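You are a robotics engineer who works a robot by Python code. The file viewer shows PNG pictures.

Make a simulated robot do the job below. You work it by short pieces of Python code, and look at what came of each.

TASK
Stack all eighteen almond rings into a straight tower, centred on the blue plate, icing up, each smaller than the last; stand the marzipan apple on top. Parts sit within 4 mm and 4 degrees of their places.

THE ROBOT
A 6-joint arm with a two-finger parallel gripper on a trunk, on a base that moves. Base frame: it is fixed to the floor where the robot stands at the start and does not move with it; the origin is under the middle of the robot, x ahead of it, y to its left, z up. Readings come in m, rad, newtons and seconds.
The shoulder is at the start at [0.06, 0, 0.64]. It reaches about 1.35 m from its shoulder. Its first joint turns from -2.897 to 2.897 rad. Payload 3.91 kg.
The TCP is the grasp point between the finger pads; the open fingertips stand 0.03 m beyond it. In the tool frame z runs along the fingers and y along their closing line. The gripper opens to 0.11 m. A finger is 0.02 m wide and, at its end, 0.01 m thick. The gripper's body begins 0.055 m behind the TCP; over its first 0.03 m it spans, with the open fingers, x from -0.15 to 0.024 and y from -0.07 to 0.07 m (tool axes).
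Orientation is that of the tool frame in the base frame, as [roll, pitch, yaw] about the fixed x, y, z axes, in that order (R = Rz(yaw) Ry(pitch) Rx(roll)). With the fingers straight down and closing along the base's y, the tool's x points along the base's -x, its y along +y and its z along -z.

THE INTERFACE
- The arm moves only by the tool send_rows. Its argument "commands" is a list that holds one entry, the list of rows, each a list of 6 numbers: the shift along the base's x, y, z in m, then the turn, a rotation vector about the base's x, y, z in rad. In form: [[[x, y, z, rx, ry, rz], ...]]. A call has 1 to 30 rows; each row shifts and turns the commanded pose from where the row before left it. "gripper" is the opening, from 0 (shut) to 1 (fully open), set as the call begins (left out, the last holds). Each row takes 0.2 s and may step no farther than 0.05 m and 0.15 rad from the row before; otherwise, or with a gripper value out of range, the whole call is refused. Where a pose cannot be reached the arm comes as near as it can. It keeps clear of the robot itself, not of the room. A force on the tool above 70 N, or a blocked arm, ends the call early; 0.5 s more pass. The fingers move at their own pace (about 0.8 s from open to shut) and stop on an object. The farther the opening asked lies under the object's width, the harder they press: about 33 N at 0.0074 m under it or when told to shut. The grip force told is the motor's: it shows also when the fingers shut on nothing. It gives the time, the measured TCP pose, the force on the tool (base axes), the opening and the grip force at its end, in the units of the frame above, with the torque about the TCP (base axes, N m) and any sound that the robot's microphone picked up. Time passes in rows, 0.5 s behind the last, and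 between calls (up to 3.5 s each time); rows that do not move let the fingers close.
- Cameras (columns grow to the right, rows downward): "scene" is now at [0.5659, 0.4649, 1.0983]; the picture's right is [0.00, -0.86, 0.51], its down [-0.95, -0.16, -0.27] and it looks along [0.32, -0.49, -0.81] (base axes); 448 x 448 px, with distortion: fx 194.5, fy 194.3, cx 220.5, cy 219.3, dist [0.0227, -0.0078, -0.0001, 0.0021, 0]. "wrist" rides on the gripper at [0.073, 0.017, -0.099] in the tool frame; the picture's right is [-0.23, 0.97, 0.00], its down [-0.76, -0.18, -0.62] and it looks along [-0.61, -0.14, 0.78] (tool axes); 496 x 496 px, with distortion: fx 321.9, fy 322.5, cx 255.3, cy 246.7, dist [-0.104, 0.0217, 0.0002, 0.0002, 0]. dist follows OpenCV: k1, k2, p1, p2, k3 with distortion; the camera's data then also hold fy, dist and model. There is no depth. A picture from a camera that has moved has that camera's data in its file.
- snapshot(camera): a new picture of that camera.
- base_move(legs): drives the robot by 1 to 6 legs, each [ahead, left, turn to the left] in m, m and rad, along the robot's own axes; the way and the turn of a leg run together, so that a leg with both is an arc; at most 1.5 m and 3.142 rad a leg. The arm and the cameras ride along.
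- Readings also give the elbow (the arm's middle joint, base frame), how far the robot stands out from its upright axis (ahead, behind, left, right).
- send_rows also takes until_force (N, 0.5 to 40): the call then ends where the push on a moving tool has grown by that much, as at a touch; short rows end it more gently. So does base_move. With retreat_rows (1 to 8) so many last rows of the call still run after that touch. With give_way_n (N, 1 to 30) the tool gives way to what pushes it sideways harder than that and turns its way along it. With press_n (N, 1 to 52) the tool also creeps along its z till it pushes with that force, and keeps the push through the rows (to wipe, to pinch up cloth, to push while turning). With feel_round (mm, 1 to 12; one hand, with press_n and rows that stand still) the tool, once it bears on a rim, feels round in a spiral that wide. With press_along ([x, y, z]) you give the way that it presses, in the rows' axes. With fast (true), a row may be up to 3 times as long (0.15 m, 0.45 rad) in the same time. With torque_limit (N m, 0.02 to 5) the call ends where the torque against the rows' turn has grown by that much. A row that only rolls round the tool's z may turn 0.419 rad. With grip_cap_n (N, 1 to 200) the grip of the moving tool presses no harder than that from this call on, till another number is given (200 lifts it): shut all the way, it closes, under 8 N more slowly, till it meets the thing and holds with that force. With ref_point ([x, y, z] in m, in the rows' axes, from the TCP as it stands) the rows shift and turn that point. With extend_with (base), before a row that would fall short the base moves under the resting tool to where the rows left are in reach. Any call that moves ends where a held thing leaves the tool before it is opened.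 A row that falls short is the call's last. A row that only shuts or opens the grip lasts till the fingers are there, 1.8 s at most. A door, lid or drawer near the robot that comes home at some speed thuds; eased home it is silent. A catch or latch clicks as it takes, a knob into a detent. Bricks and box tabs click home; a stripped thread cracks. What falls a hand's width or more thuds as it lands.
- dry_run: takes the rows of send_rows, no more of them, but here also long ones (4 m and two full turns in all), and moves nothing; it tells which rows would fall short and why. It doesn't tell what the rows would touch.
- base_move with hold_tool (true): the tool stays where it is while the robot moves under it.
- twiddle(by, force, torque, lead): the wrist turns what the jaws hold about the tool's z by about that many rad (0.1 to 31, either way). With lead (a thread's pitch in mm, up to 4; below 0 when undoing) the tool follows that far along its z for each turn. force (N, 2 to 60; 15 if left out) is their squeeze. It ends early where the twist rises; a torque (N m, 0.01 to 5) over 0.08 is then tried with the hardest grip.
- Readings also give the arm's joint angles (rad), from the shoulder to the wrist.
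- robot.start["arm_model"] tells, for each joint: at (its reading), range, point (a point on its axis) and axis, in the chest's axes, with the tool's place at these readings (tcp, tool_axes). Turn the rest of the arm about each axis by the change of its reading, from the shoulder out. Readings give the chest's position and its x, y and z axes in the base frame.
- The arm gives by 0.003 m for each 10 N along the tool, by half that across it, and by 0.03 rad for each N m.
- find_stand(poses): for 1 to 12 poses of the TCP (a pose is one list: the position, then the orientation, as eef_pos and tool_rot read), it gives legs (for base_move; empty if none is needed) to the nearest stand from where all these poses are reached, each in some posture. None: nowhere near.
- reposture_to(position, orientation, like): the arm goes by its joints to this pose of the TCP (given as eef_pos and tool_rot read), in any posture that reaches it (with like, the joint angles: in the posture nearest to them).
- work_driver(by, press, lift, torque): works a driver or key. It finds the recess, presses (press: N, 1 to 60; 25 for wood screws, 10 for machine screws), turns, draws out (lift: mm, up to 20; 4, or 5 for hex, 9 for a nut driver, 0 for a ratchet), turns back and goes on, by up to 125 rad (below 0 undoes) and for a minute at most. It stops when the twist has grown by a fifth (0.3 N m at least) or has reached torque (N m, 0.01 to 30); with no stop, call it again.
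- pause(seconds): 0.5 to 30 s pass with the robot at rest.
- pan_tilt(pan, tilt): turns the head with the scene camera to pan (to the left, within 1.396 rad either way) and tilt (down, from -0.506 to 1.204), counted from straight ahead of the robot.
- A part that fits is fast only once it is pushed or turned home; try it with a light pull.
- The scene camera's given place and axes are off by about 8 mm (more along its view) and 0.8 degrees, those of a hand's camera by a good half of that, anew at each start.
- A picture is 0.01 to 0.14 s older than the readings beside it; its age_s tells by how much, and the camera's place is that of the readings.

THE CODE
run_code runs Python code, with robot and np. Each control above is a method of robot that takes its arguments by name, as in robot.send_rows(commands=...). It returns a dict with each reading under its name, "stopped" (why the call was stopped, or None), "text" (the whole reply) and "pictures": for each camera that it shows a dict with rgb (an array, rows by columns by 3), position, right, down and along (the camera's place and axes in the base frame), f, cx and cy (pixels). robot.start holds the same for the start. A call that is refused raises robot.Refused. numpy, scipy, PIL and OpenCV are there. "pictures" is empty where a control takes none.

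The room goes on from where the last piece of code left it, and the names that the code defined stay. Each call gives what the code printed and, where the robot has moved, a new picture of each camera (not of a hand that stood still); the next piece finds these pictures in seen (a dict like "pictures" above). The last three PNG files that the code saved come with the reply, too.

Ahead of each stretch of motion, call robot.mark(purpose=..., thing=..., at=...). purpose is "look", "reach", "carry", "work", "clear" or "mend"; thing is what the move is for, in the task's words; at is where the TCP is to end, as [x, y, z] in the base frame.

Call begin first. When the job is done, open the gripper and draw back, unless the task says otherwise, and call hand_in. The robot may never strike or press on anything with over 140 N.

Request:
begin()

```text
The code runs in /workdir/runs/start0.
time: 0.0
eef_pos: [0.4254, 0.5104, 1.0442]
tool_rot: [-3.141, -0.001, 3.141]
force: [0.5, 0.4, -0.6]
wrist_torque: [-0.01, 0.02, 0.0]
gripper_width: 0.11
finger_force: 0.2
joint angles: [-0.951, 0.049, 0.0, 1.569, 0.0, 1.522, 0.949]
elbow: [0.1036, 0.0619, 1.2311]
robot x, y, heading: [0.002, 0.0001, -0.002]
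stands out: [0.577, 0.305, 0.58, 0.305]
chest position: [0.0619, 0.0014, 0.6388]
chest axes: [[1.0, 0.0, -0.0023], [0.0, 1.0, -0.0019], [0.0023, 0.0019, 1.0]]
head pan, tilt: [-0.539, -0.323]
at 0 s; pictures: scene, wrist
```

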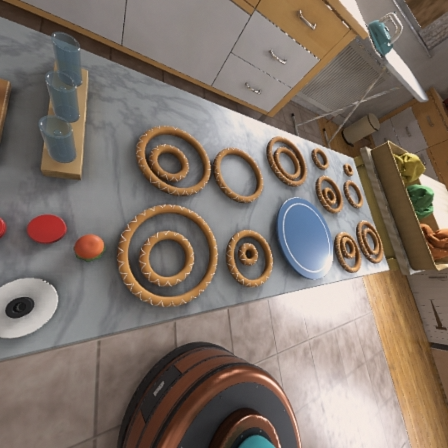

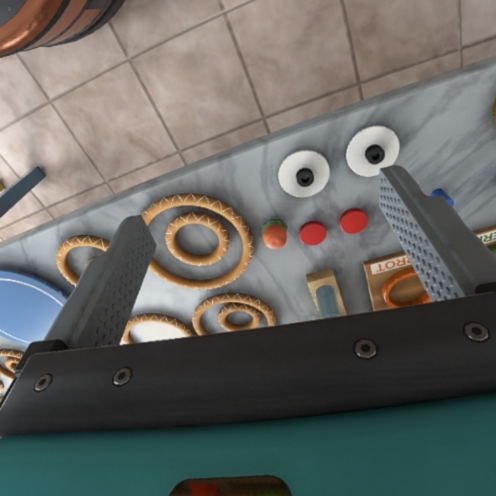

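```python
import cv2, json
from PIL import Image
s=robot.start
for k,v in s.items():
    if k!='pictures': print(k, v)
for c,p in s['pictures'].items():
    print(c,{k:(v if k!='rgb' else v.shape) for k,v in p.items()})
for c in ['scene','wrist']:
    Image.fromarray(s['pictures'][c]['rgb']).resize((1344,1344),Image.LANCZOS).save(f'{c}_big.png')
print([m for m in dir(robot) if not m.startswith('_')])
```

```text
stopped None
text time: 0.0
eef_pos: [0.4254, 0.5104, 1.0442]
tool_rot: [-3.141, -0.001, 3.141]
force: [0.5, 0.4, -0.6]
wrist_torque: [-0.01, 0.02, 0.0]
gripper_width: 0.11
finger_force: 0.2
joint angles: [-0.951, 0.049, 0.0, 1.569, 0.0, 1.522, 0.949]
elbow: [0.1036, 0.0619, 1.2311]
robot x, y, heading: [0.002, 0.0001, -0.002]
stands out: [0.577, 0.305, 0.58, 0.305]
chest position: [0.0619, 0.0014, 0.6388]
chest axes: [[1.0, 0.0, -0.0023], [0.0, 1.0, -0.0019], [0.0023, 0.0019, 1.0]]
head pan, tilt: [-0.539, -0.323]
time 0.0
eef_pos [0.4254, 0.5104, 1.0442]
tool_rot [-3.141, -0.001, 3.141]
force [0.5, 0.4, -0.6]
wrist_torque [-0.01, 0.02, 0.0]
gripper_width 0.11
finger_force 0.2
joint angles [-0.951, 0.049, 0.0, 1.569, 0.0, 1.522, 0.949]
elbow [0.1036, 0.0619, 1.2311]
robot x, y, heading [0.002, 0.0001, -0.002]
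stands out [0.577, 0.305, 0.58, 0.305]
chest position [0.0619, 0.0014, 0.6388]
chest axes [[1.0, 0.0, -0.0023], [0.0, 1.0, -0.0019], [0.0023, 0.0019, 1.0]]
head pan, tilt [-0.539, -0.323]
arm_model {'at': [-0.95068, 0.04852, 0.0, 1.56853, -0.0007, 1.52263, 0.95033], 'range': [[-2.86234, 2.86234], [-1.46608, 2.05949], [0.0, 0.0], [0.03491, 2.56563], [-2.86234, 2.86234], [-2.00713, 2.00713], [-3.00197, 3.00197]], 'point': [[-0.0011, -0.0009, -0.1493], [-0.0015, -0.0012, 0.0007], [0.0031, 0.0055, 0.1783], [0.0407, 0.0587, 0.5907], [0.1436, 0.2027, 0.6293], [0.3596, 0.5052, 0.6132], [0.3599, 0.5054, 0.5432]], 'axis': [[0.0023, 0.0019, -1.0], [-0.8138, 0.5812, -0.0008], [0.0, 0.0, 0.0], [-0.8138, 0.5812, -0.0008], [0.5806, 0.813, -0.0434], [-0.8138, 0.5811, -0.0015], [0.0039, 0.003, -1.0]], 'slides': [False, False, False, False, False, False, False], 'tcp': [0.3604, 0.5058, 0.4082], 'tool_axes': [[-1.0, -0.0003, -0.0039], [-0.0004, 1.0, 0.003], [0.0039, 0.003, -1.0]]}
scene {'position': array([0.5659, 0.4649, 1.0983]), 'right': array([ 6.000e-04, -8.575e-01,  5.145e-01]), 'down': array([-0.9485, -0.1635, -0.2713]), 'along': array([ 0.3167, -0.4879, -0.8134]), 'f': 194.5, 'cx': 220.5, 'cy': 219.3, 'fy': 194.3, 'dist': array([ 0.0227, -0.0078, -0.0001,  0.0021,  0.    ]), 'model': 'radial', 'age_s': 0.05, 'rgb': (448, 448, 3)}
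wrist {'position': array([0.3521, 0.5269, 1.142 ]), 'right': array([ 0.2267,  0.974 , -0.0015]), 'down': array([ 0.7621, -0.1763,  0.623 ]), 'along': array([ 0.6065, -0.1423, -0.7823]), 'f': 321.9, 'cx': 255.3, 'cy': 246.7, 'fy': 322.5, 'dist': array([-0.104 ,  0.0217,  0.0002,  0.0002,  0.    ]), 'model': 'radial', 'age_s': 0.023, 'rgb': (496, 496, 3)}
['Refused', 'start']
at 0 s; pictures: scene_big.png, wrist_big.png
```

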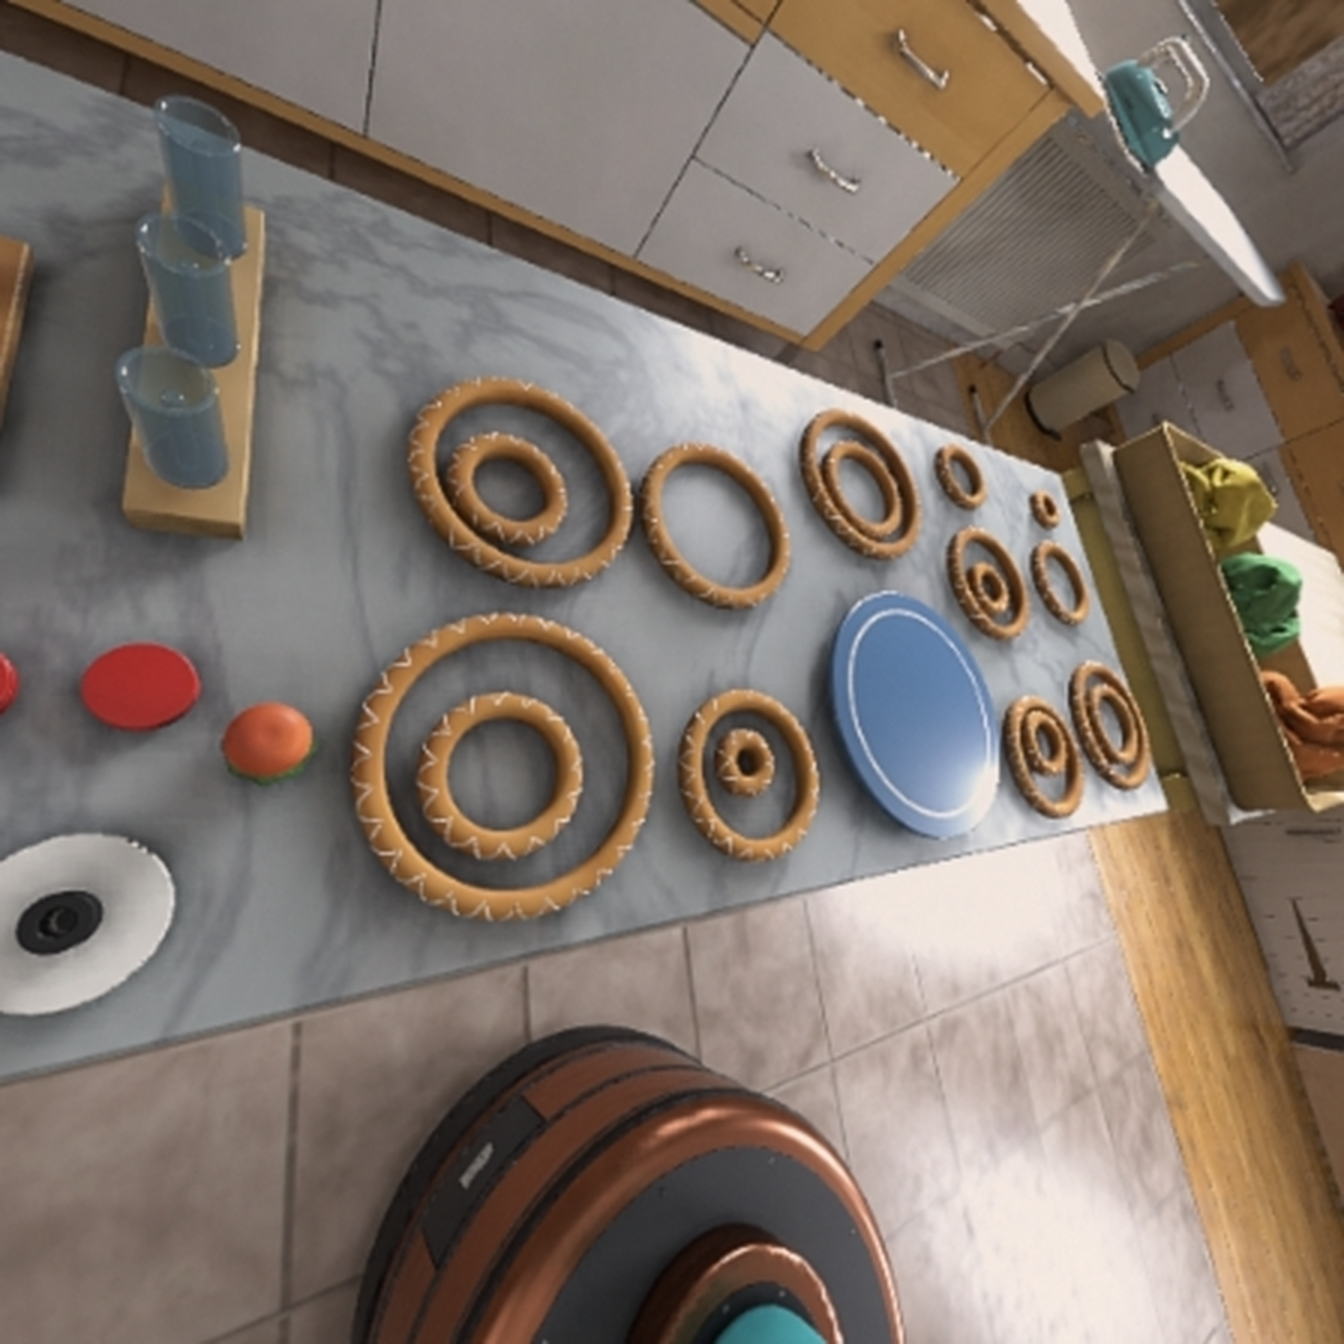

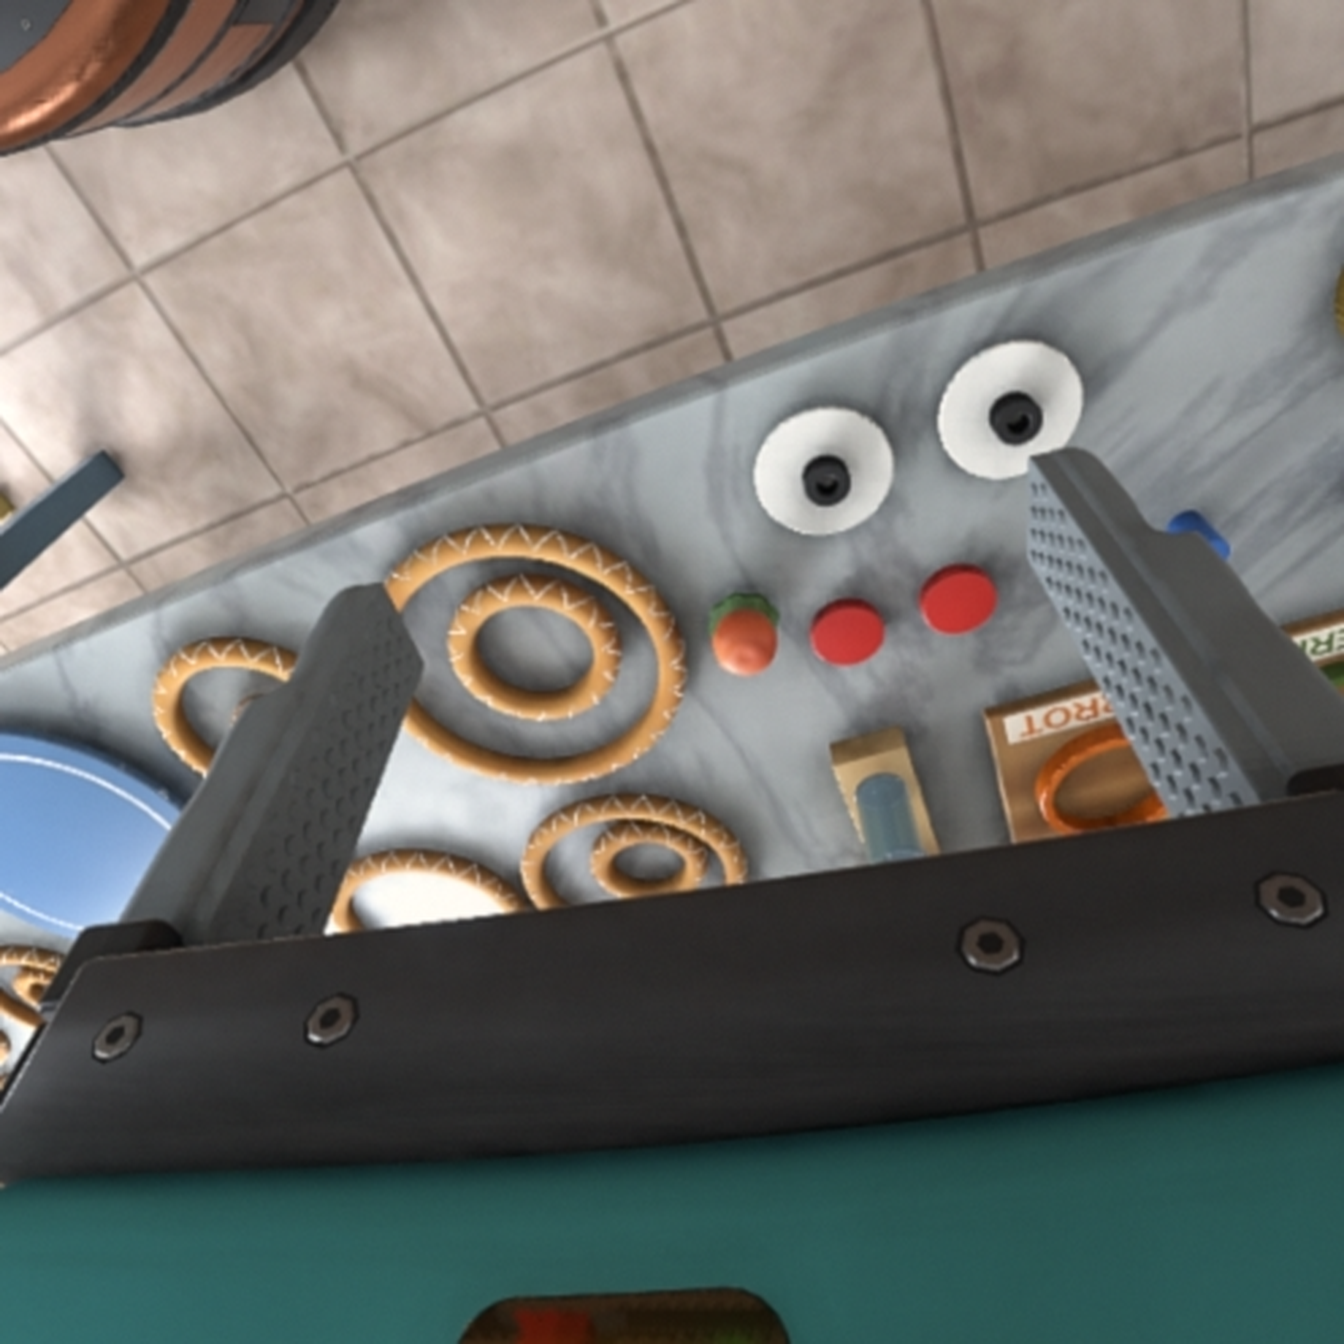

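```python
from scipy.spatial.transform import Rotation as Rot
from scipy.optimize import least_squares
np.set_printoptions(precision=4,suppress=True,linewidth=160)
def Kd(p):
    return np.array([[p['f'],0,p['cx']],[0,p['fy'],p['cy']],[0,0,1.]]), np.array(p['dist'],float)
def Rc(p):
    R=np.array([p['right'],p['down'],p['along']]).T
    u,_,vt=np.linalg.svd(R); return u@vt
def proj(p,X):
    X=np.atleast_2d(X); Y=(X-p['position'])@Rc(p)
    x=Y[:,0]/Y[:,2]; y=Y[:,1]/Y[:,2]; k1,k2,p1,p2,k3=p['dist']; r2=x*x+y*y
    g=1+k1*r2+k2*r2*r2+k3*r2**3
    xd=x*g+2*p1*x*y+p2*(r2+2*x*x); yd=y*g+p1*(r2+2*y*y)+2*p2*x*y
    return np.c_[p['f']*xd+p['cx'],p['fy']*yd+p['cy']]
def rays(p,uv):
    K,d=Kd(p); uv=np.atleast_2d(np.array(uv,float))
    n=cv2.undistortPointsIter(uv.reshape(-1,1,2),K,d,None,None,(3,50,1e-9)).reshape(-1,2)
    D=np.c_[n,np.ones(len(n))]@Rc(p).T
    return D/np.linalg.norm(D,axis=1,keepdims=True)
def onz(p,uv,z):
    D=rays(p,uv); t=(z-p['position'][2])/D[:,2]
    return p['position']+D*t[:,None]
def tri(obs):
    A=np.zeros((3,3));b=np.zeros(3)
    for p,uv in obs:
        d=rays(p,uv)[0];M=np.eye(3)-np.outer(d,d);A+=M;b+=M@p['position']
    X=np.linalg.solve(A,b)
    return X,[np.round(proj(p,X)[0]-uv,1) for p,uv in obs]
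S0=robot.start['pictures']['scene'];W0=robot.start['pictures']['wrist']
sS=lambda u,v:np.array([(u+.5)/3-.5,(v+.5)/3-.5]); sW=lambda u,v:np.array([(u+.5)*496/1344-.5,(v+.5)*496/1344-.5])
for n,a,b in [('red',(140,685),(848,633)),('black',(59,921),(827,481)),('ringin',(500,775),(534,647)),('apple',(268,738),(744,642)),('ring2in',(507,487),(649,862)),('rack corner',(243,538),(833,745))]:
    print(n,tri([(S0,sS(*a)),(W0,sW(*b))]))
```

```text
red (array([0.6397, 0.5403, 0.7608]), [array([-4.7, -1.8]), array([-3.6, -0.7])])
black (array([0.5434, 0.5413, 0.7698]), [array([-5.5, -1. ]), array([-3.9, -0.5])])
ringin (array([0.6083, 0.3756, 0.7671]), [array([-1.7, -0.4]), array([-2. ,  0.3])])
apple (array([0.6166, 0.487 , 0.7841]), [array([-3.8, -1.3]), array([-3.3, -0.3])])
ring2in (array([0.7892, 0.3904, 0.7731]), [array([-2.3, -1.1]), array([-2.5,  0.2])])
rack corner (array([0.7238, 0.52  , 0.7567]), [array([-5.1, -2.7]), array([-4.3, -0.9])])
at 0 s; pictures: none, as the robot has not moved
```

```python
def ortho(p,x0,x1,y0,y1,z,res=0.001,grid=0.05):
    # image: up = +x, left = +y
    xs=np.arange(x1,x0,-res);ys=np.arange(y1,y0,-res)
    X,Y=np.meshgrid(xs,ys,indexing='ij')
    P=np.c_[X.ravel(),Y.ravel(),np.full(X.size,z)]
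    uv=proj(p,P).astype(np.float32)
    Yc=(P-p['position'])@Rc(p); bad=(Yc[:,2]<=0)|(np.hypot(Yc[:,0],Yc[:,1])/np.abs(Yc[:,2])>1.7)
    uv[bad]=-10
    im=cv2.remap(p['rgb'],uv[:,0].reshape(X.shape),uv[:,1].reshape(X.shape),cv2.INTER_CUBIC)
    im=np.ascontiguousarray(im)
    if grid:
        for x in np.arange(np.ceil(x0/grid)*grid,x1,grid):
            r=int(round((x1-x)/res)); cv2.line(im,(0,r),(8,r),(255,255,0),1); cv2.putText(im,f'{x:.2f}',(10,r+4),0,0.4,(255,255,0),1)
        for y in np.arange(np.ceil(y0/grid)*grid,y1,grid):
            c=int(round((y1-y)/res)); cv2.line(im,(c,0),(c,8),(255,255,0),1); cv2.putText(im,f'{y:.2f}',(c-15,20),0,0.4,(255,255,0),1)
    return im
Image.fromarray(ortho(S0,0.4,1.1,-0.65,0.7,0.762,0.001)).save('o.png')
```

```text
at 0 s; pictures: o.png
```

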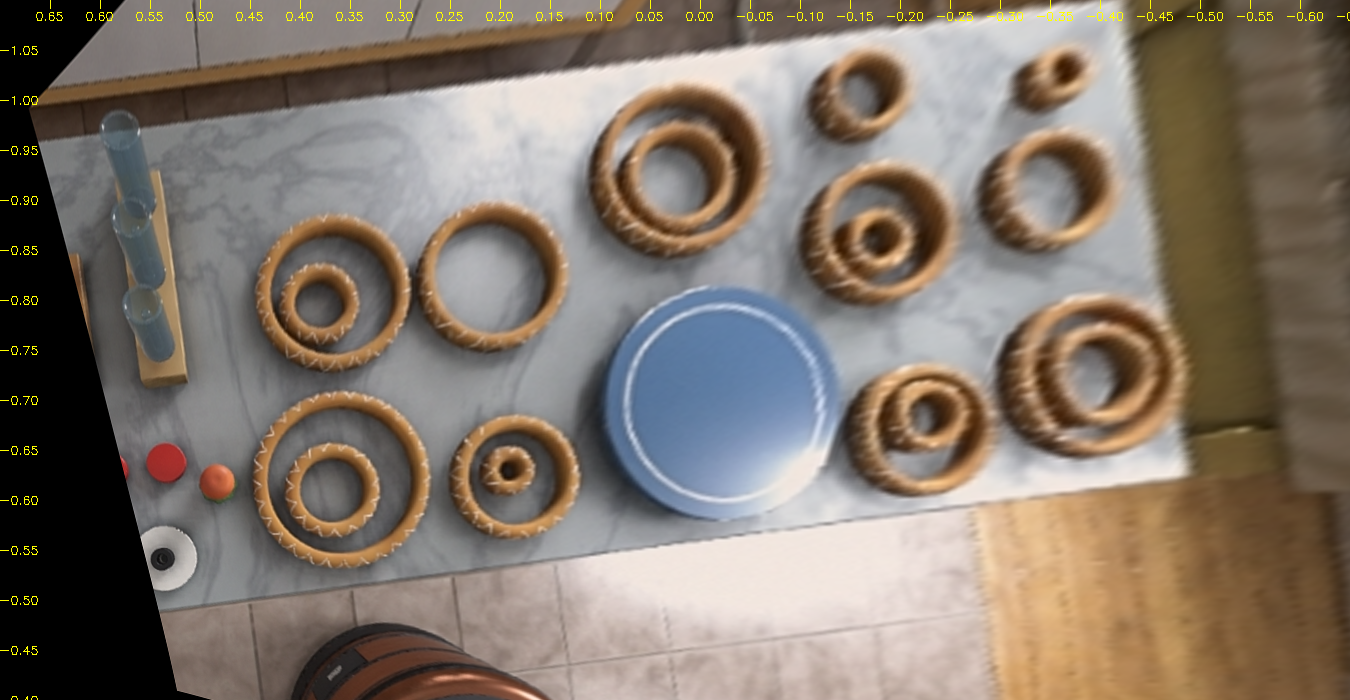

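```python
from scipy.interpolate import CubicSpline, PchipInterpolator
def Rtool(yaw):  # fingers down; yaw 0 = closing along base y, camera toward the robot
    return Rot.from_euler('z',yaw)*Rot.from_matrix(np.diag([-1.,1,-1]))
class St: pass
st=St(); st.p=np.array(robot.start['eef_pos']); st.R=Rot.from_euler('xyz',robot.start['tool_rot']); st.last=robot.start
LOG=[]   # (tag, reading)
LOG.append(('start',robot.start))
def mkrows(pts,R1=None,vmax=0.045,wmax=0.12,p0=None,R0=None,rad=0.04,rot_span=(0,1),nmin=3):
    p0=st.p if p0 is None else p0; R0=st.R if R0 is None else R0
    R1=R0 if R1 is None else R1
    P=[np.array(p0,float)]+[np.array(q,float) for q in pts]
    # polyline with rounded corners
    D=[P[0]]
    for i in range(1,len(P)-1):
        a,b,c=P[i-1],P[i],P[i+1]; la,lc=np.linalg.norm(b-a),np.linalg.norm(c-b)
        r=rad[i-1] if hasattr(rad,'__len__') else rad
        ra=min(r,la*(0.5 if i>1 else 0.8)); rc=min(r,lc*(0.5 if i<len(P)-2 else 0.8))
        A=b+(a-b)/la*ra; C=b+(c-b)/lc*rc
        for t in np.linspace(0,1,15): D.append((1-t)**2*A+2*t*(1-t)*b+t*t*C)
    D.append(P[-1]); D=np.array(D)
    s=np.r_[0,np.cumsum(np.linalg.norm(np.diff(D,axis=0),axis=1)+1e-9)]; L=s[-1]
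    rv=(R1*R0.inv()).as_rotvec()
    for n in range(nmin,200):
        w=np.ones(n); k=min(3,n//2)
        for j in range(k): w[j]=w[-1-j]=(j+0.7)/(k+0.7)
        u=np.r_[0,np.cumsum(w)]/w.sum()
        ur=np.clip((u-rot_span[0])/(rot_span[1]-rot_span[0]),0,1)
        if np.diff(u).max()*L<=vmax and np.diff(ur).max()*np.linalg.norm(rv)<=wmax: break
    Q=np.c_[[np.interp(u*L,s,D[:,i]) for i in range(3)]].T
    return np.c_[np.diff(Q,axis=0),np.diff(ur)[:,None]*rv[None]]
def show(r):
    print({k:r[k] for k in ['time','eef_pos','tool_rot','force','wrist_torque','gripper_width','finger_force','stopped']})
    t=r['text']
    for line in t.split('\n'):
        if any(w in line for w in ['sound','short','mean','stop','heard','left the']): print('  |',line)
def send(rows,tag='',**kw):
    rows=np.array(rows,float)
    for i in range(0,len(rows),30):
        ch=rows[i:i+30]
        r=robot.send_rows(commands=[ch.tolist()],**kw)
        st.last=r; LOG.append((tag,r))
        if r['stopped']:
            st.p=np.array(r['eef_pos']); 
            show(r); return r
        st.p=st.p+ch[:,:3].sum(0)
        for q in ch: st.R=Rot.from_rotvec(q[3:])*st.R
    show(r); print('  cmd-meas',np.round((st.p-r['eef_pos'])*1000,1),np.round((st.R*Rot.from_euler('xyz',r['tool_rot']).inv()).as_rotvec(),4))
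    return r
def big(p,name,s=3,crop=None):
    im=p['rgb'] if isinstance(p,dict) else p
    if crop: im=im[crop[1]:crop[3],crop[0]:crop[2]]
    Image.fromarray(im).resize((int(im.shape[1]*s),int(im.shape[0]*s)),Image.BICUBIC).save(name)
rows=mkrows([[0.54,0.40,0.95]],Rtool(np.radians(14)))
print(len(rows)); print(robot.dry_run(commands=[rows.tolist()])['text'])
robot.mark(purpose='reach',thing='largest almond ring',at=[0.66,0.29,0.785])
r=send(rows,'in1a',gripper=0.36)
print(r['text'])
big(r['pictures']['wrist'],'w.png',2.7)
```

```text
8
every row is in reach
{'time': 2.8, 'eef_pos': [0.5395, 0.3984, 0.9511], 'tool_rot': [3.14, 0.004, -2.894], 'force': [0.2, -0.3, 1.0], 'wrist_torque': [0.0, 0.04, -0.01], 'gripper_width': 0.0396, 'finger_force': 0.1, 'stopped': None}
  cmd-meas [ 0.5  1.6 -1.1] [-0.0025  0.0035 -0.0032]
time: 2.8
eef_pos: [0.5395, 0.3984, 0.9511]
tool_rot: [3.14, 0.004, -2.894]
force: [0.2, -0.3, 1.0]
wrist_torque: [0.0, 0.04, -0.01]
gripper_width: 0.0396
finger_force: 0.1
joint angles: [-0.695, 0.049, 0.0, 1.738, 0.0, 1.347, 0.447]
elbow: [0.1179, 0.0457, 1.2309]
joints allow a turn about the tool's z of: [2.443, -3.316]
robot x, y, heading: [0.002, 0.0001, -0.002]
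stands out: [0.702, 0.305, 0.462, 0.305]
chest position: [0.0621, 0.0011, 0.6388]
chest axes: [[1.0, 0.0, -0.0027], [0.0, 1.0, -0.0014], [0.0027, 0.0014, 1.0]]
head pan, tilt: [-0.539, -0.323]
Traceback (most recent call last):
  File "code4", line 59, in <module>
    big(r['pictures']['wrist'],'w.png',2.7)
        ~~~~~~~~~~~~~^^^^^^^^^
KeyError: 'wrist'
at 3 s; pictures: scene, wrist
```

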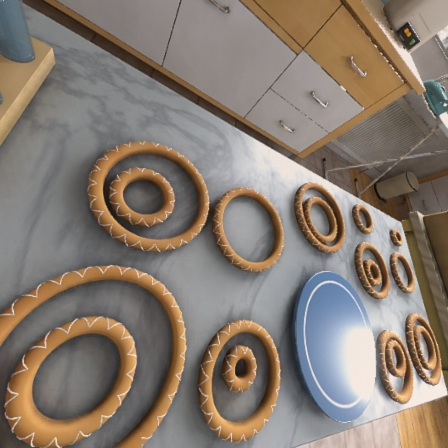

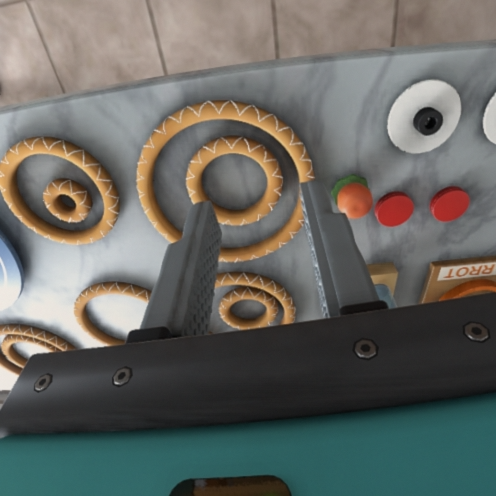

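```python
print(r['pictures'].keys(), seen.keys())
def Tof(r): return np.array(r['eef_pos']),Rot.from_euler('xyz',r['tool_rot']).as_matrix()
for rr,pics in [(robot.start,robot.start['pictures']),(r,seen)]:
    p,R=Tof(rr)
    for c in pics:
        print(c,R.T@(pics[c]['position']-p),(R.T@Rc(pics[c])).T.ravel(),pics[c].get('age_s'))
q=robot.snapshot(camera='wrist'); print(q.keys(), q['pictures'].keys(), q['text'])
big(seen['wrist'],'w.png',2.7);big(seen['scene'],'s.png',3)
```

```text
dict_keys([]) dict_keys(['scene', 'wrist'])
scene [-0.1405 -0.0454 -0.0542] [-0.0006 -0.8578 -0.514   0.9481 -0.1639  0.2723 -0.3178 -0.4872  0.8134] 0.05
wrist [ 0.0734  0.0164 -0.0977] [-0.2261  0.9741  0.0007 -0.7616 -0.1763 -0.6236 -0.6074 -0.1415  0.7817] 0.023
scene [-0.1408 -0.0448 -0.0547] [ 0.0008 -0.8585 -0.5128  0.9482 -0.1623  0.2731 -0.3177 -0.4864  0.8139] 0.05
wrist [ 0.0736  0.0168 -0.0974] [-0.2277  0.9737 -0.0036 -0.7613 -0.1803 -0.6228 -0.6071 -0.139   0.7824] 0.023
dict_keys(['stopped', 'text', 'taken', 'pictures']) dict_keys(['wrist']) taken
at 3 s; pictures: w.png, s.png
```

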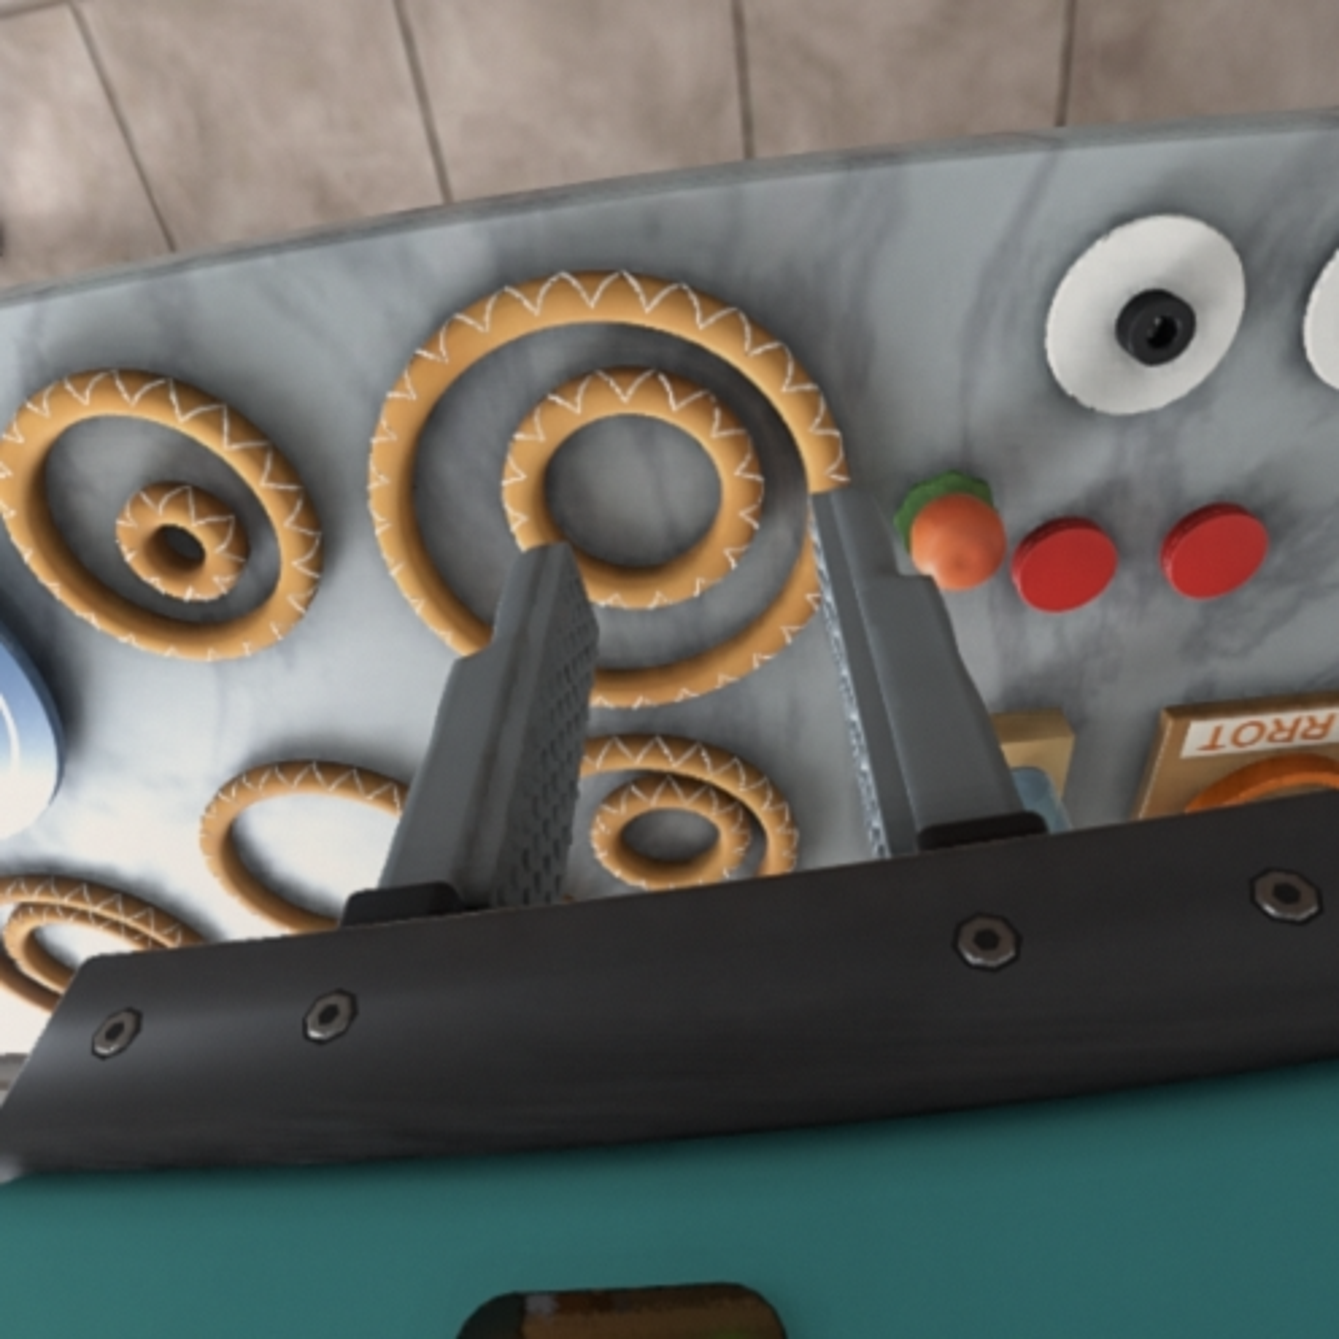

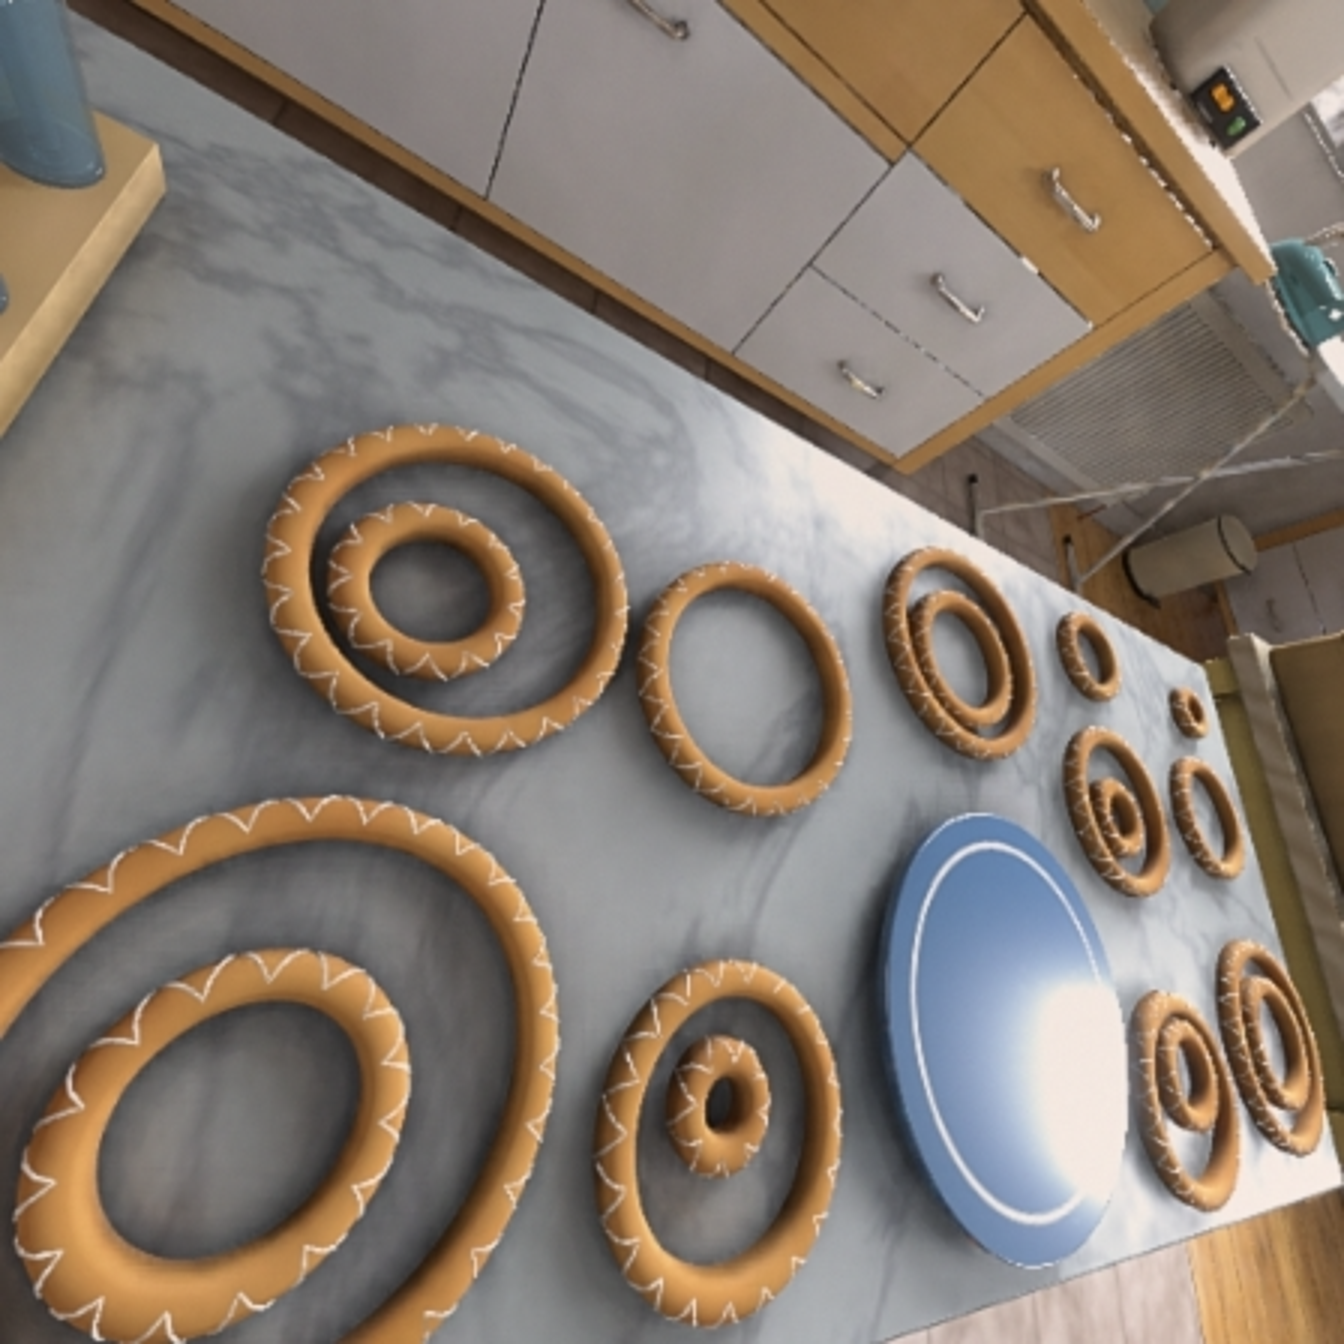

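```python
from scipy.ndimage import map_coordinates, gaussian_filter, gaussian_filter1d
VIEWS=[]
def addview(tag,r,pics=None):
    if pics is None:
        pics={c:robot.snapshot(camera=c)['pictures'][c] for c in ['scene','wrist']}
    v=dict(tag=tag,r=r,pics=pics,cmd=(st.p.copy(),st.R),q={})
    for c in pics:
        f=pics[c]['rgb'].astype(float); v['q'][c]=(f[...,0]-f[...,2])/(f[...,0]+f[...,2]+12)
    VIEWS.append(v); return v
addview('start',robot.start,robot.start['pictures']); addview('in1a',r,dict(seen))
for v in VIEWS:
    a,b=v['pics']['scene'],v['pics']['wrist']
    print(Rc(b).T@(a['position']-b['position']),Rot.from_matrix(Rc(b).T@Rc(a)).as_rotvec())
print((Rot.from_matrix(Rc(VIEWS[1]['pics']['wrist'])@Rc(VIEWS[0]['pics']['wrist']).T)).as_rotvec(), np.radians(14))
print(q['pictures']['wrist']['position'],seen['wrist']['position'],q['pictures']['wrist']['along'],seen['wrist']['along'], np.abs(q['pictures']['wrist']['rgb'].astype(int)-seen['wrist']['rgb']).mean())
Image.fromarray(np.clip(np.hstack([cv2.resize(VIEWS[1]['q']['scene'],(700,700)),cv2.resize(VIEWS[1]['q']['wrist'],(700,700))])*350+60,0,255).astype(np.uint8)).save('q.png')
big(seen['scene'],'s.png',8,(0,300,150,448))
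```

```text
[-0.0119  0.1466  0.1727] [-0.4967 -0.3779  2.6184]
[-0.0114  0.1478  0.1721] [-0.4998 -0.3761  2.6165]
[ 0.0072 -0.0041  0.2465] 0.24434609527920614
[0.4637 0.3964 1.0482] [0.4637 0.3964 1.0482] [ 0.6254  0.016  -0.7802] [ 0.6254  0.016  -0.7802] 8.587289715574055
at 3 s; pictures: q.png, s.png
```

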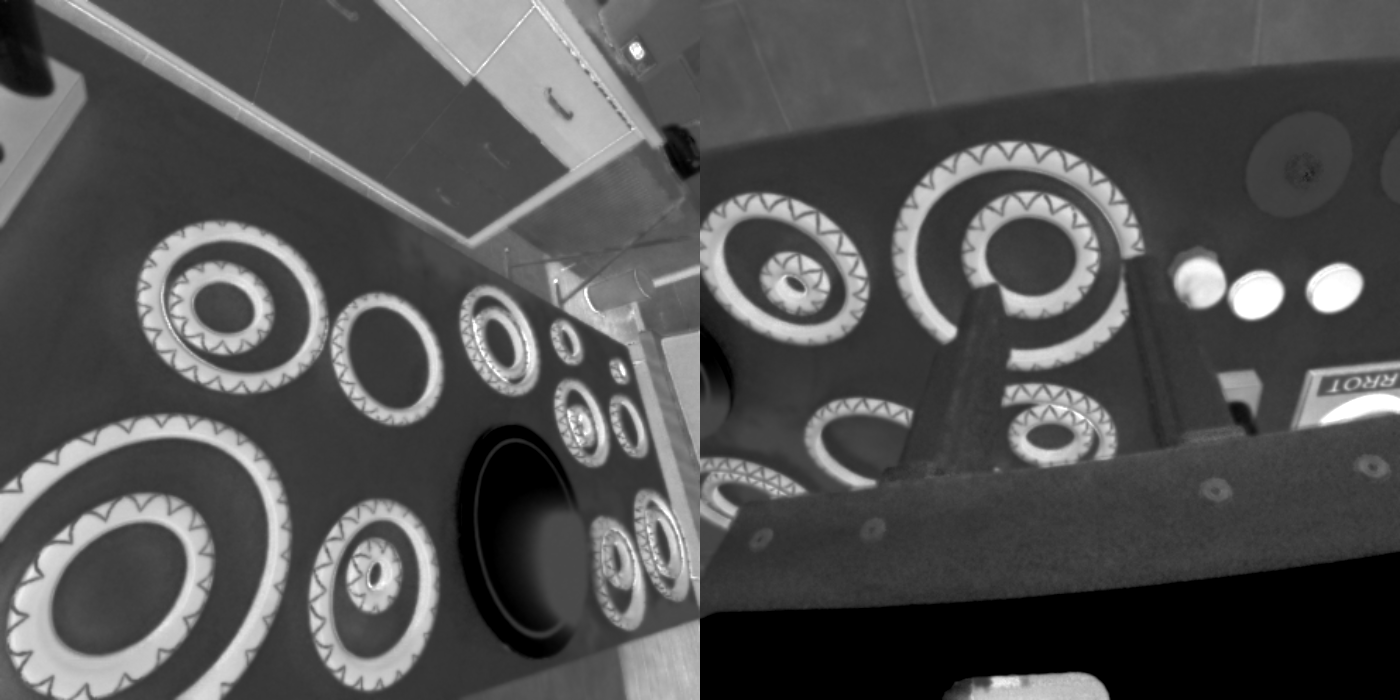

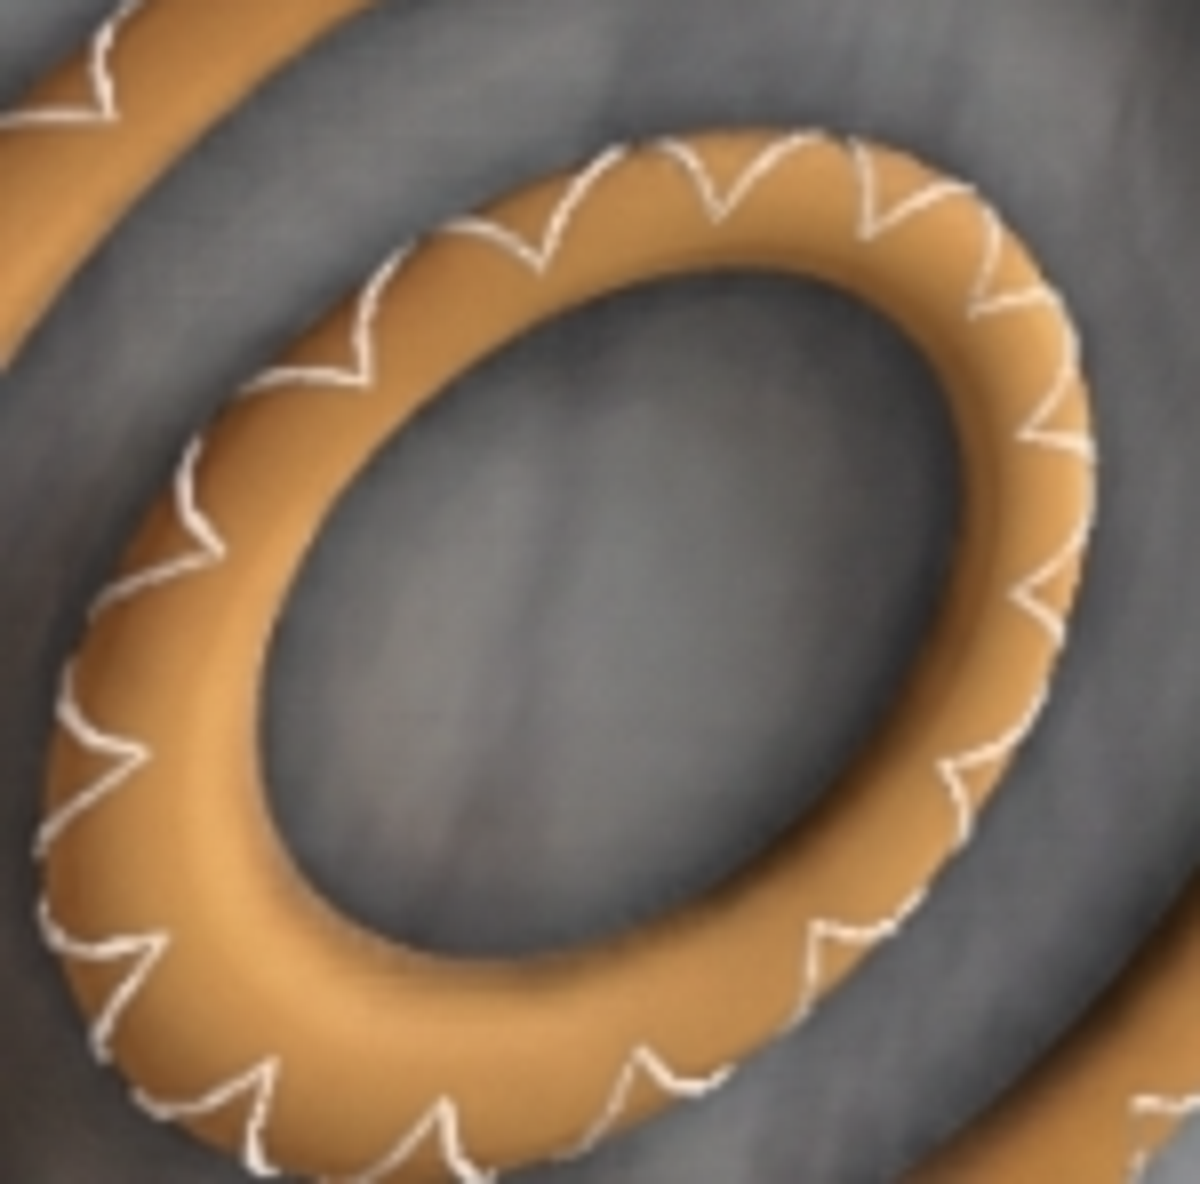

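```python
def nominal_mount(c):
    ts=[];Rs=[]
    for v in VIEWS:
        p,R=Tof(v['r']); ts.append(R.T@(v['pics'][c]['position']-p)); Rs.append(R.T@Rc(v['pics'][c]))
    return np.mean(ts,0),Rot.from_matrix(Rs).mean().as_matrix()
M0={c:nominal_mount(c) for c in ['scene','wrist']}
INTR={c:{k:robot.start['pictures'][c][k] for k in ['f','fy','cx','cy','dist']} for c in M0}
CAL={c:np.zeros(6) for c in M0}
for v in VIEWS: v['d']=np.zeros(6)
def handpose(v,d=None):
    d=v['d'] if d is None else d
    p,R=Tof(v['r']); return p+d[:3],Rot.from_rotvec(d[3:]).as_matrix()@R
def cam(v,c,cal=None,d=None):
    cal=CAL[c] if cal is None else cal
    p,R=handpose(v,d); t,Rm=M0[c]
    return dict(C=p+R@(t+cal[:3]),R=R@Rot.from_rotvec(cal[3:]).as_matrix()@Rm,**INTR[c])
def pj(k,X):
    Y=(np.atleast_2d(X)-k['C'])@k['R']; z=np.maximum(Y[:,2],1e-3)
    x=Y[:,0]/z; y=Y[:,1]/z; k1,k2,p1,p2,k3=k['dist']; r2=np.minimum(x*x+y*y,3.2)
    g=1+k1*r2+k2*r2*r2
    return np.c_[k['f']*(x*g+2*p1*x*y+p2*(r2+2*x*x))+k['cx'],k['fy']*(y*g+p1*(r2+2*y*y)+2*p2*x*y)+k['cy']]
def aspic(k,rgb=None): return dict(position=k['C'],right=k['R'][:,0],down=k['R'][:,1],along=k['R'][:,2],rgb=rgb,**{n:k[n] for n in ['f','fy','cx','cy','dist']})
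def sil(C,c,Rr,a,b,phi,sg,tilt=None):
    B=np.eye(3) if tilt is None else Rot.from_rotvec([tilt[0],tilt[1],0]).as_matrix()
    e=np.c_[np.cos(phi),np.sin(phi),0*phi]@B.T; zz=B[:,2]
    d=c+Rr*e-C; A=(d*e).sum(1)/a; Bz=d@zz/b
    h=np.hypot(A,Bz); th=np.arctan2(Bz,A)+sg*np.arccos(np.clip(-1/h,-1,1))
    X=c+(Rr+a*np.cos(th))[:,None]*e+(b*np.sin(th))[:,None]*zz
    n=(np.cos(th)/a)[:,None]*e+(np.sin(th)/b)[:,None]*zz
    return X,n/np.linalg.norm(n,axis=1,keepdims=True)
def imgnormal(k,X,n):
    # image normal of the silhouette: perpendicular to the image of the tangent plane
    dv=X-k['C']; t=np.cross(n,dv); t/=np.linalg.norm(t,axis=1,keepdims=True)
    u=pj(k,X); tt=pj(k,X+1e-4*t)-u; nn=np.c_[-tt[:,1],tt[:,0]]; nn/=np.linalg.norm(nn,axis=1,keepdims=True)+1e-12
    s=np.sign(((pj(k,X+1e-4*n)-u)*nn).sum(1)); return u,nn*s[:,None]
def gripmask(v):
    if 'gm' in v: return v['gm']
    m=np.zeros((496,496),np.uint8)
    cv2.fillPoly(m,[np.array([[0,400],[26,351],[130,341],[250,323],[380,306],[496,289],[496,496],[0,496]])],1)
    k=cam(v,'wrist'); p,R=handpose(v); w=v['r']['gripper_width']/2
    for s in (-1,1):
        for (z0,z1,t0,t1) in [(0.031,0.003,0.010,0.013),(0.006,-0.06,0.019,0.024)]:
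            P=np.array([[x,s*(w+y),z] for x in (-0.011,0.011) for z,t in ((z0,t0),(z1,t1)) for y in (-0.001,t)])
            cv2.fillConvexPoly(m,cv2.convexHull(pj(k,p+P@R.T).astype(np.int32)),1)
    v['gm']=cv2.dilate(m,np.ones((5,5),np.uint8))>0
    return v['gm']
def edges(v,c,u,nn,rng,hi=0.27,lo=0.13):
    q=v['q'][c]; H=q.shape[0]
    ts=np.arange(-rng-2.5,rng+2.51,0.25)
    P=u[:,None,:]+ts[None,:,None]*nn[:,None,:]
    val=map_coordinates(q,[P[...,1],P[...,0]],order=1,mode='nearest')
    g=-gaussian_filter1d(val,2.5,axis=1,order=1); g[:,:10]=-1; g[:,-10:]=-1
    j=np.clip((g*np.exp(-0.25*(ts/rng)**2)).argmax(1),10,len(ts)-11); ii=np.arange(len(u))
    vin=val[ii,j-8]; vout=val[ii,j+8]
    g0,g1,g2=g[ii,j-1],g[ii,j],g[ii,j+1]; den=g0-2*g1+g2
    t=ts[j]+0.25*np.clip(np.where(np.abs(den)>1e-9,0.5*(g0-g2)/np.where(np.abs(den)>1e-9,den,1),0),-1,1)
    E=u+t[:,None]*nn
    ok=(vin>hi)&(vout<lo)&(g0>0)&(g2>0)&(E.min(1)>4)&(E.max(1)<H-5)&(val[ii,j-5]>0.8*vin)
    if c=='wrist':
        Ei=np.clip(E.round().astype(int),0,H-1); ok&=~gripmask(v)[Ei[:,1],Ei[:,0]]
    return E,ok
def infront(k,X):
    Y=(X-k['C'])@k['R']; return (Y[:,2]>0.01)&(np.hypot(Y[:,0],Y[:,1])<1.65*Y[:,2])
def ringobs(v,c,cen,Rr,a,b,rng,tilt=None,step=2.0,**kw):
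    k=cam(v,c); dist=np.linalg.norm(cen-k['C']); n=int(np.clip(2*np.pi*Rr/dist*k['f']/step,24,260))
    phi=np.tile(np.linspace(0,2*np.pi,n,endpoint=False),2); sg=np.r_[np.ones(n),-np.ones(n)]
    X,N=sil(k['C'],cen,Rr,a,b,phi,sg,tilt); u,nn=imgnormal(k,X,N)
    E,ok=edges(v,c,u,nn,rng,**kw); ok&=infront(k,X)
    return dict(phi=phi[ok],sg=sg[ok],E=E[ok],n=nn[ok])
# initial layout (x,y,outer diameter)
init=[(0.621,0.358,.176),(0.930,0.022,.168),(0.722,-0.388,.160),(0.808,0.367,.153),(0.823,0.208,.146),(0.866,-0.178,.138),(0.670,-0.221,.130),(0.623,0.185,.123),(0.909,-0.348,.115),(0.925,0.022,.107),(0.722,-0.398,.10),(0.611,0.368,.092),(1.004,-0.16,.084),(0.797,0.381,.077),(0.686,-0.225,.069),(0.861,-0.176,.061),(1.02,-0.352,.053),(0.630,0.192,.046)]
G=dict(z=0.762,a=0.009,b=0.009)
RG=np.array([[x,y,d/2-0.009] for x,y,d in init])
def overlay(v,c,s=2.7,rings=None,extra=[],pts=None):
    k=cam(v,c); im=cv2.resize(v['pics'][c]['rgb'],None,fx=s,fy=s,interpolation=cv2.INTER_CUBIC)
    L=[(np.r_[RG[i,:2],G['z']],RG[i,2],None,str(i+1)) for i in (range(18) if rings is None else rings)]+list(extra)
    for cen,Rr,tilt,lab in L:
        phi=np.tile(np.linspace(0,2*np.pi,70,endpoint=False),2); sg=np.r_[np.ones(70),-np.ones(70)]
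        X,_=sil(k['C'],cen,Rr,G['a'],G['b'],phi,sg,tilt); ok=infront(k,X)
        for u in (pj(k,X[ok])+.5)*s-.5: cv2.circle(im,tuple(np.round(u).astype(int)),1,(0,255,0),-1)
        if ok.any() and lab: cv2.putText(im,lab,tuple(((pj(k,X[ok])[0]+.5)*s).astype(int)),0,0.6,(255,0,255),2)
    if pts is not None:
        for u in (pj(k,pts[infront(k,pts)])+.5)*s-.5: cv2.circle(im,tuple(np.round(u).astype(int)),1,(255,0,0),-1)
    if c=='wrist':
        cs,_=cv2.findContours(gripmask(v).astype(np.uint8),cv2.RETR_LIST,cv2.CHAIN_APPROX_SIMPLE)
        cv2.polylines(im,[(x*s).astype(np.int32) for x in cs],True,(255,255,0),1)
    return im
Image.fromarray(overlay(VIEWS[1],'scene')).save('a.png');Image.fromarray(overlay(VIEWS[1],'wrist')).save('b.png')
```

```text
at 3 s; pictures: a.png, b.png
```

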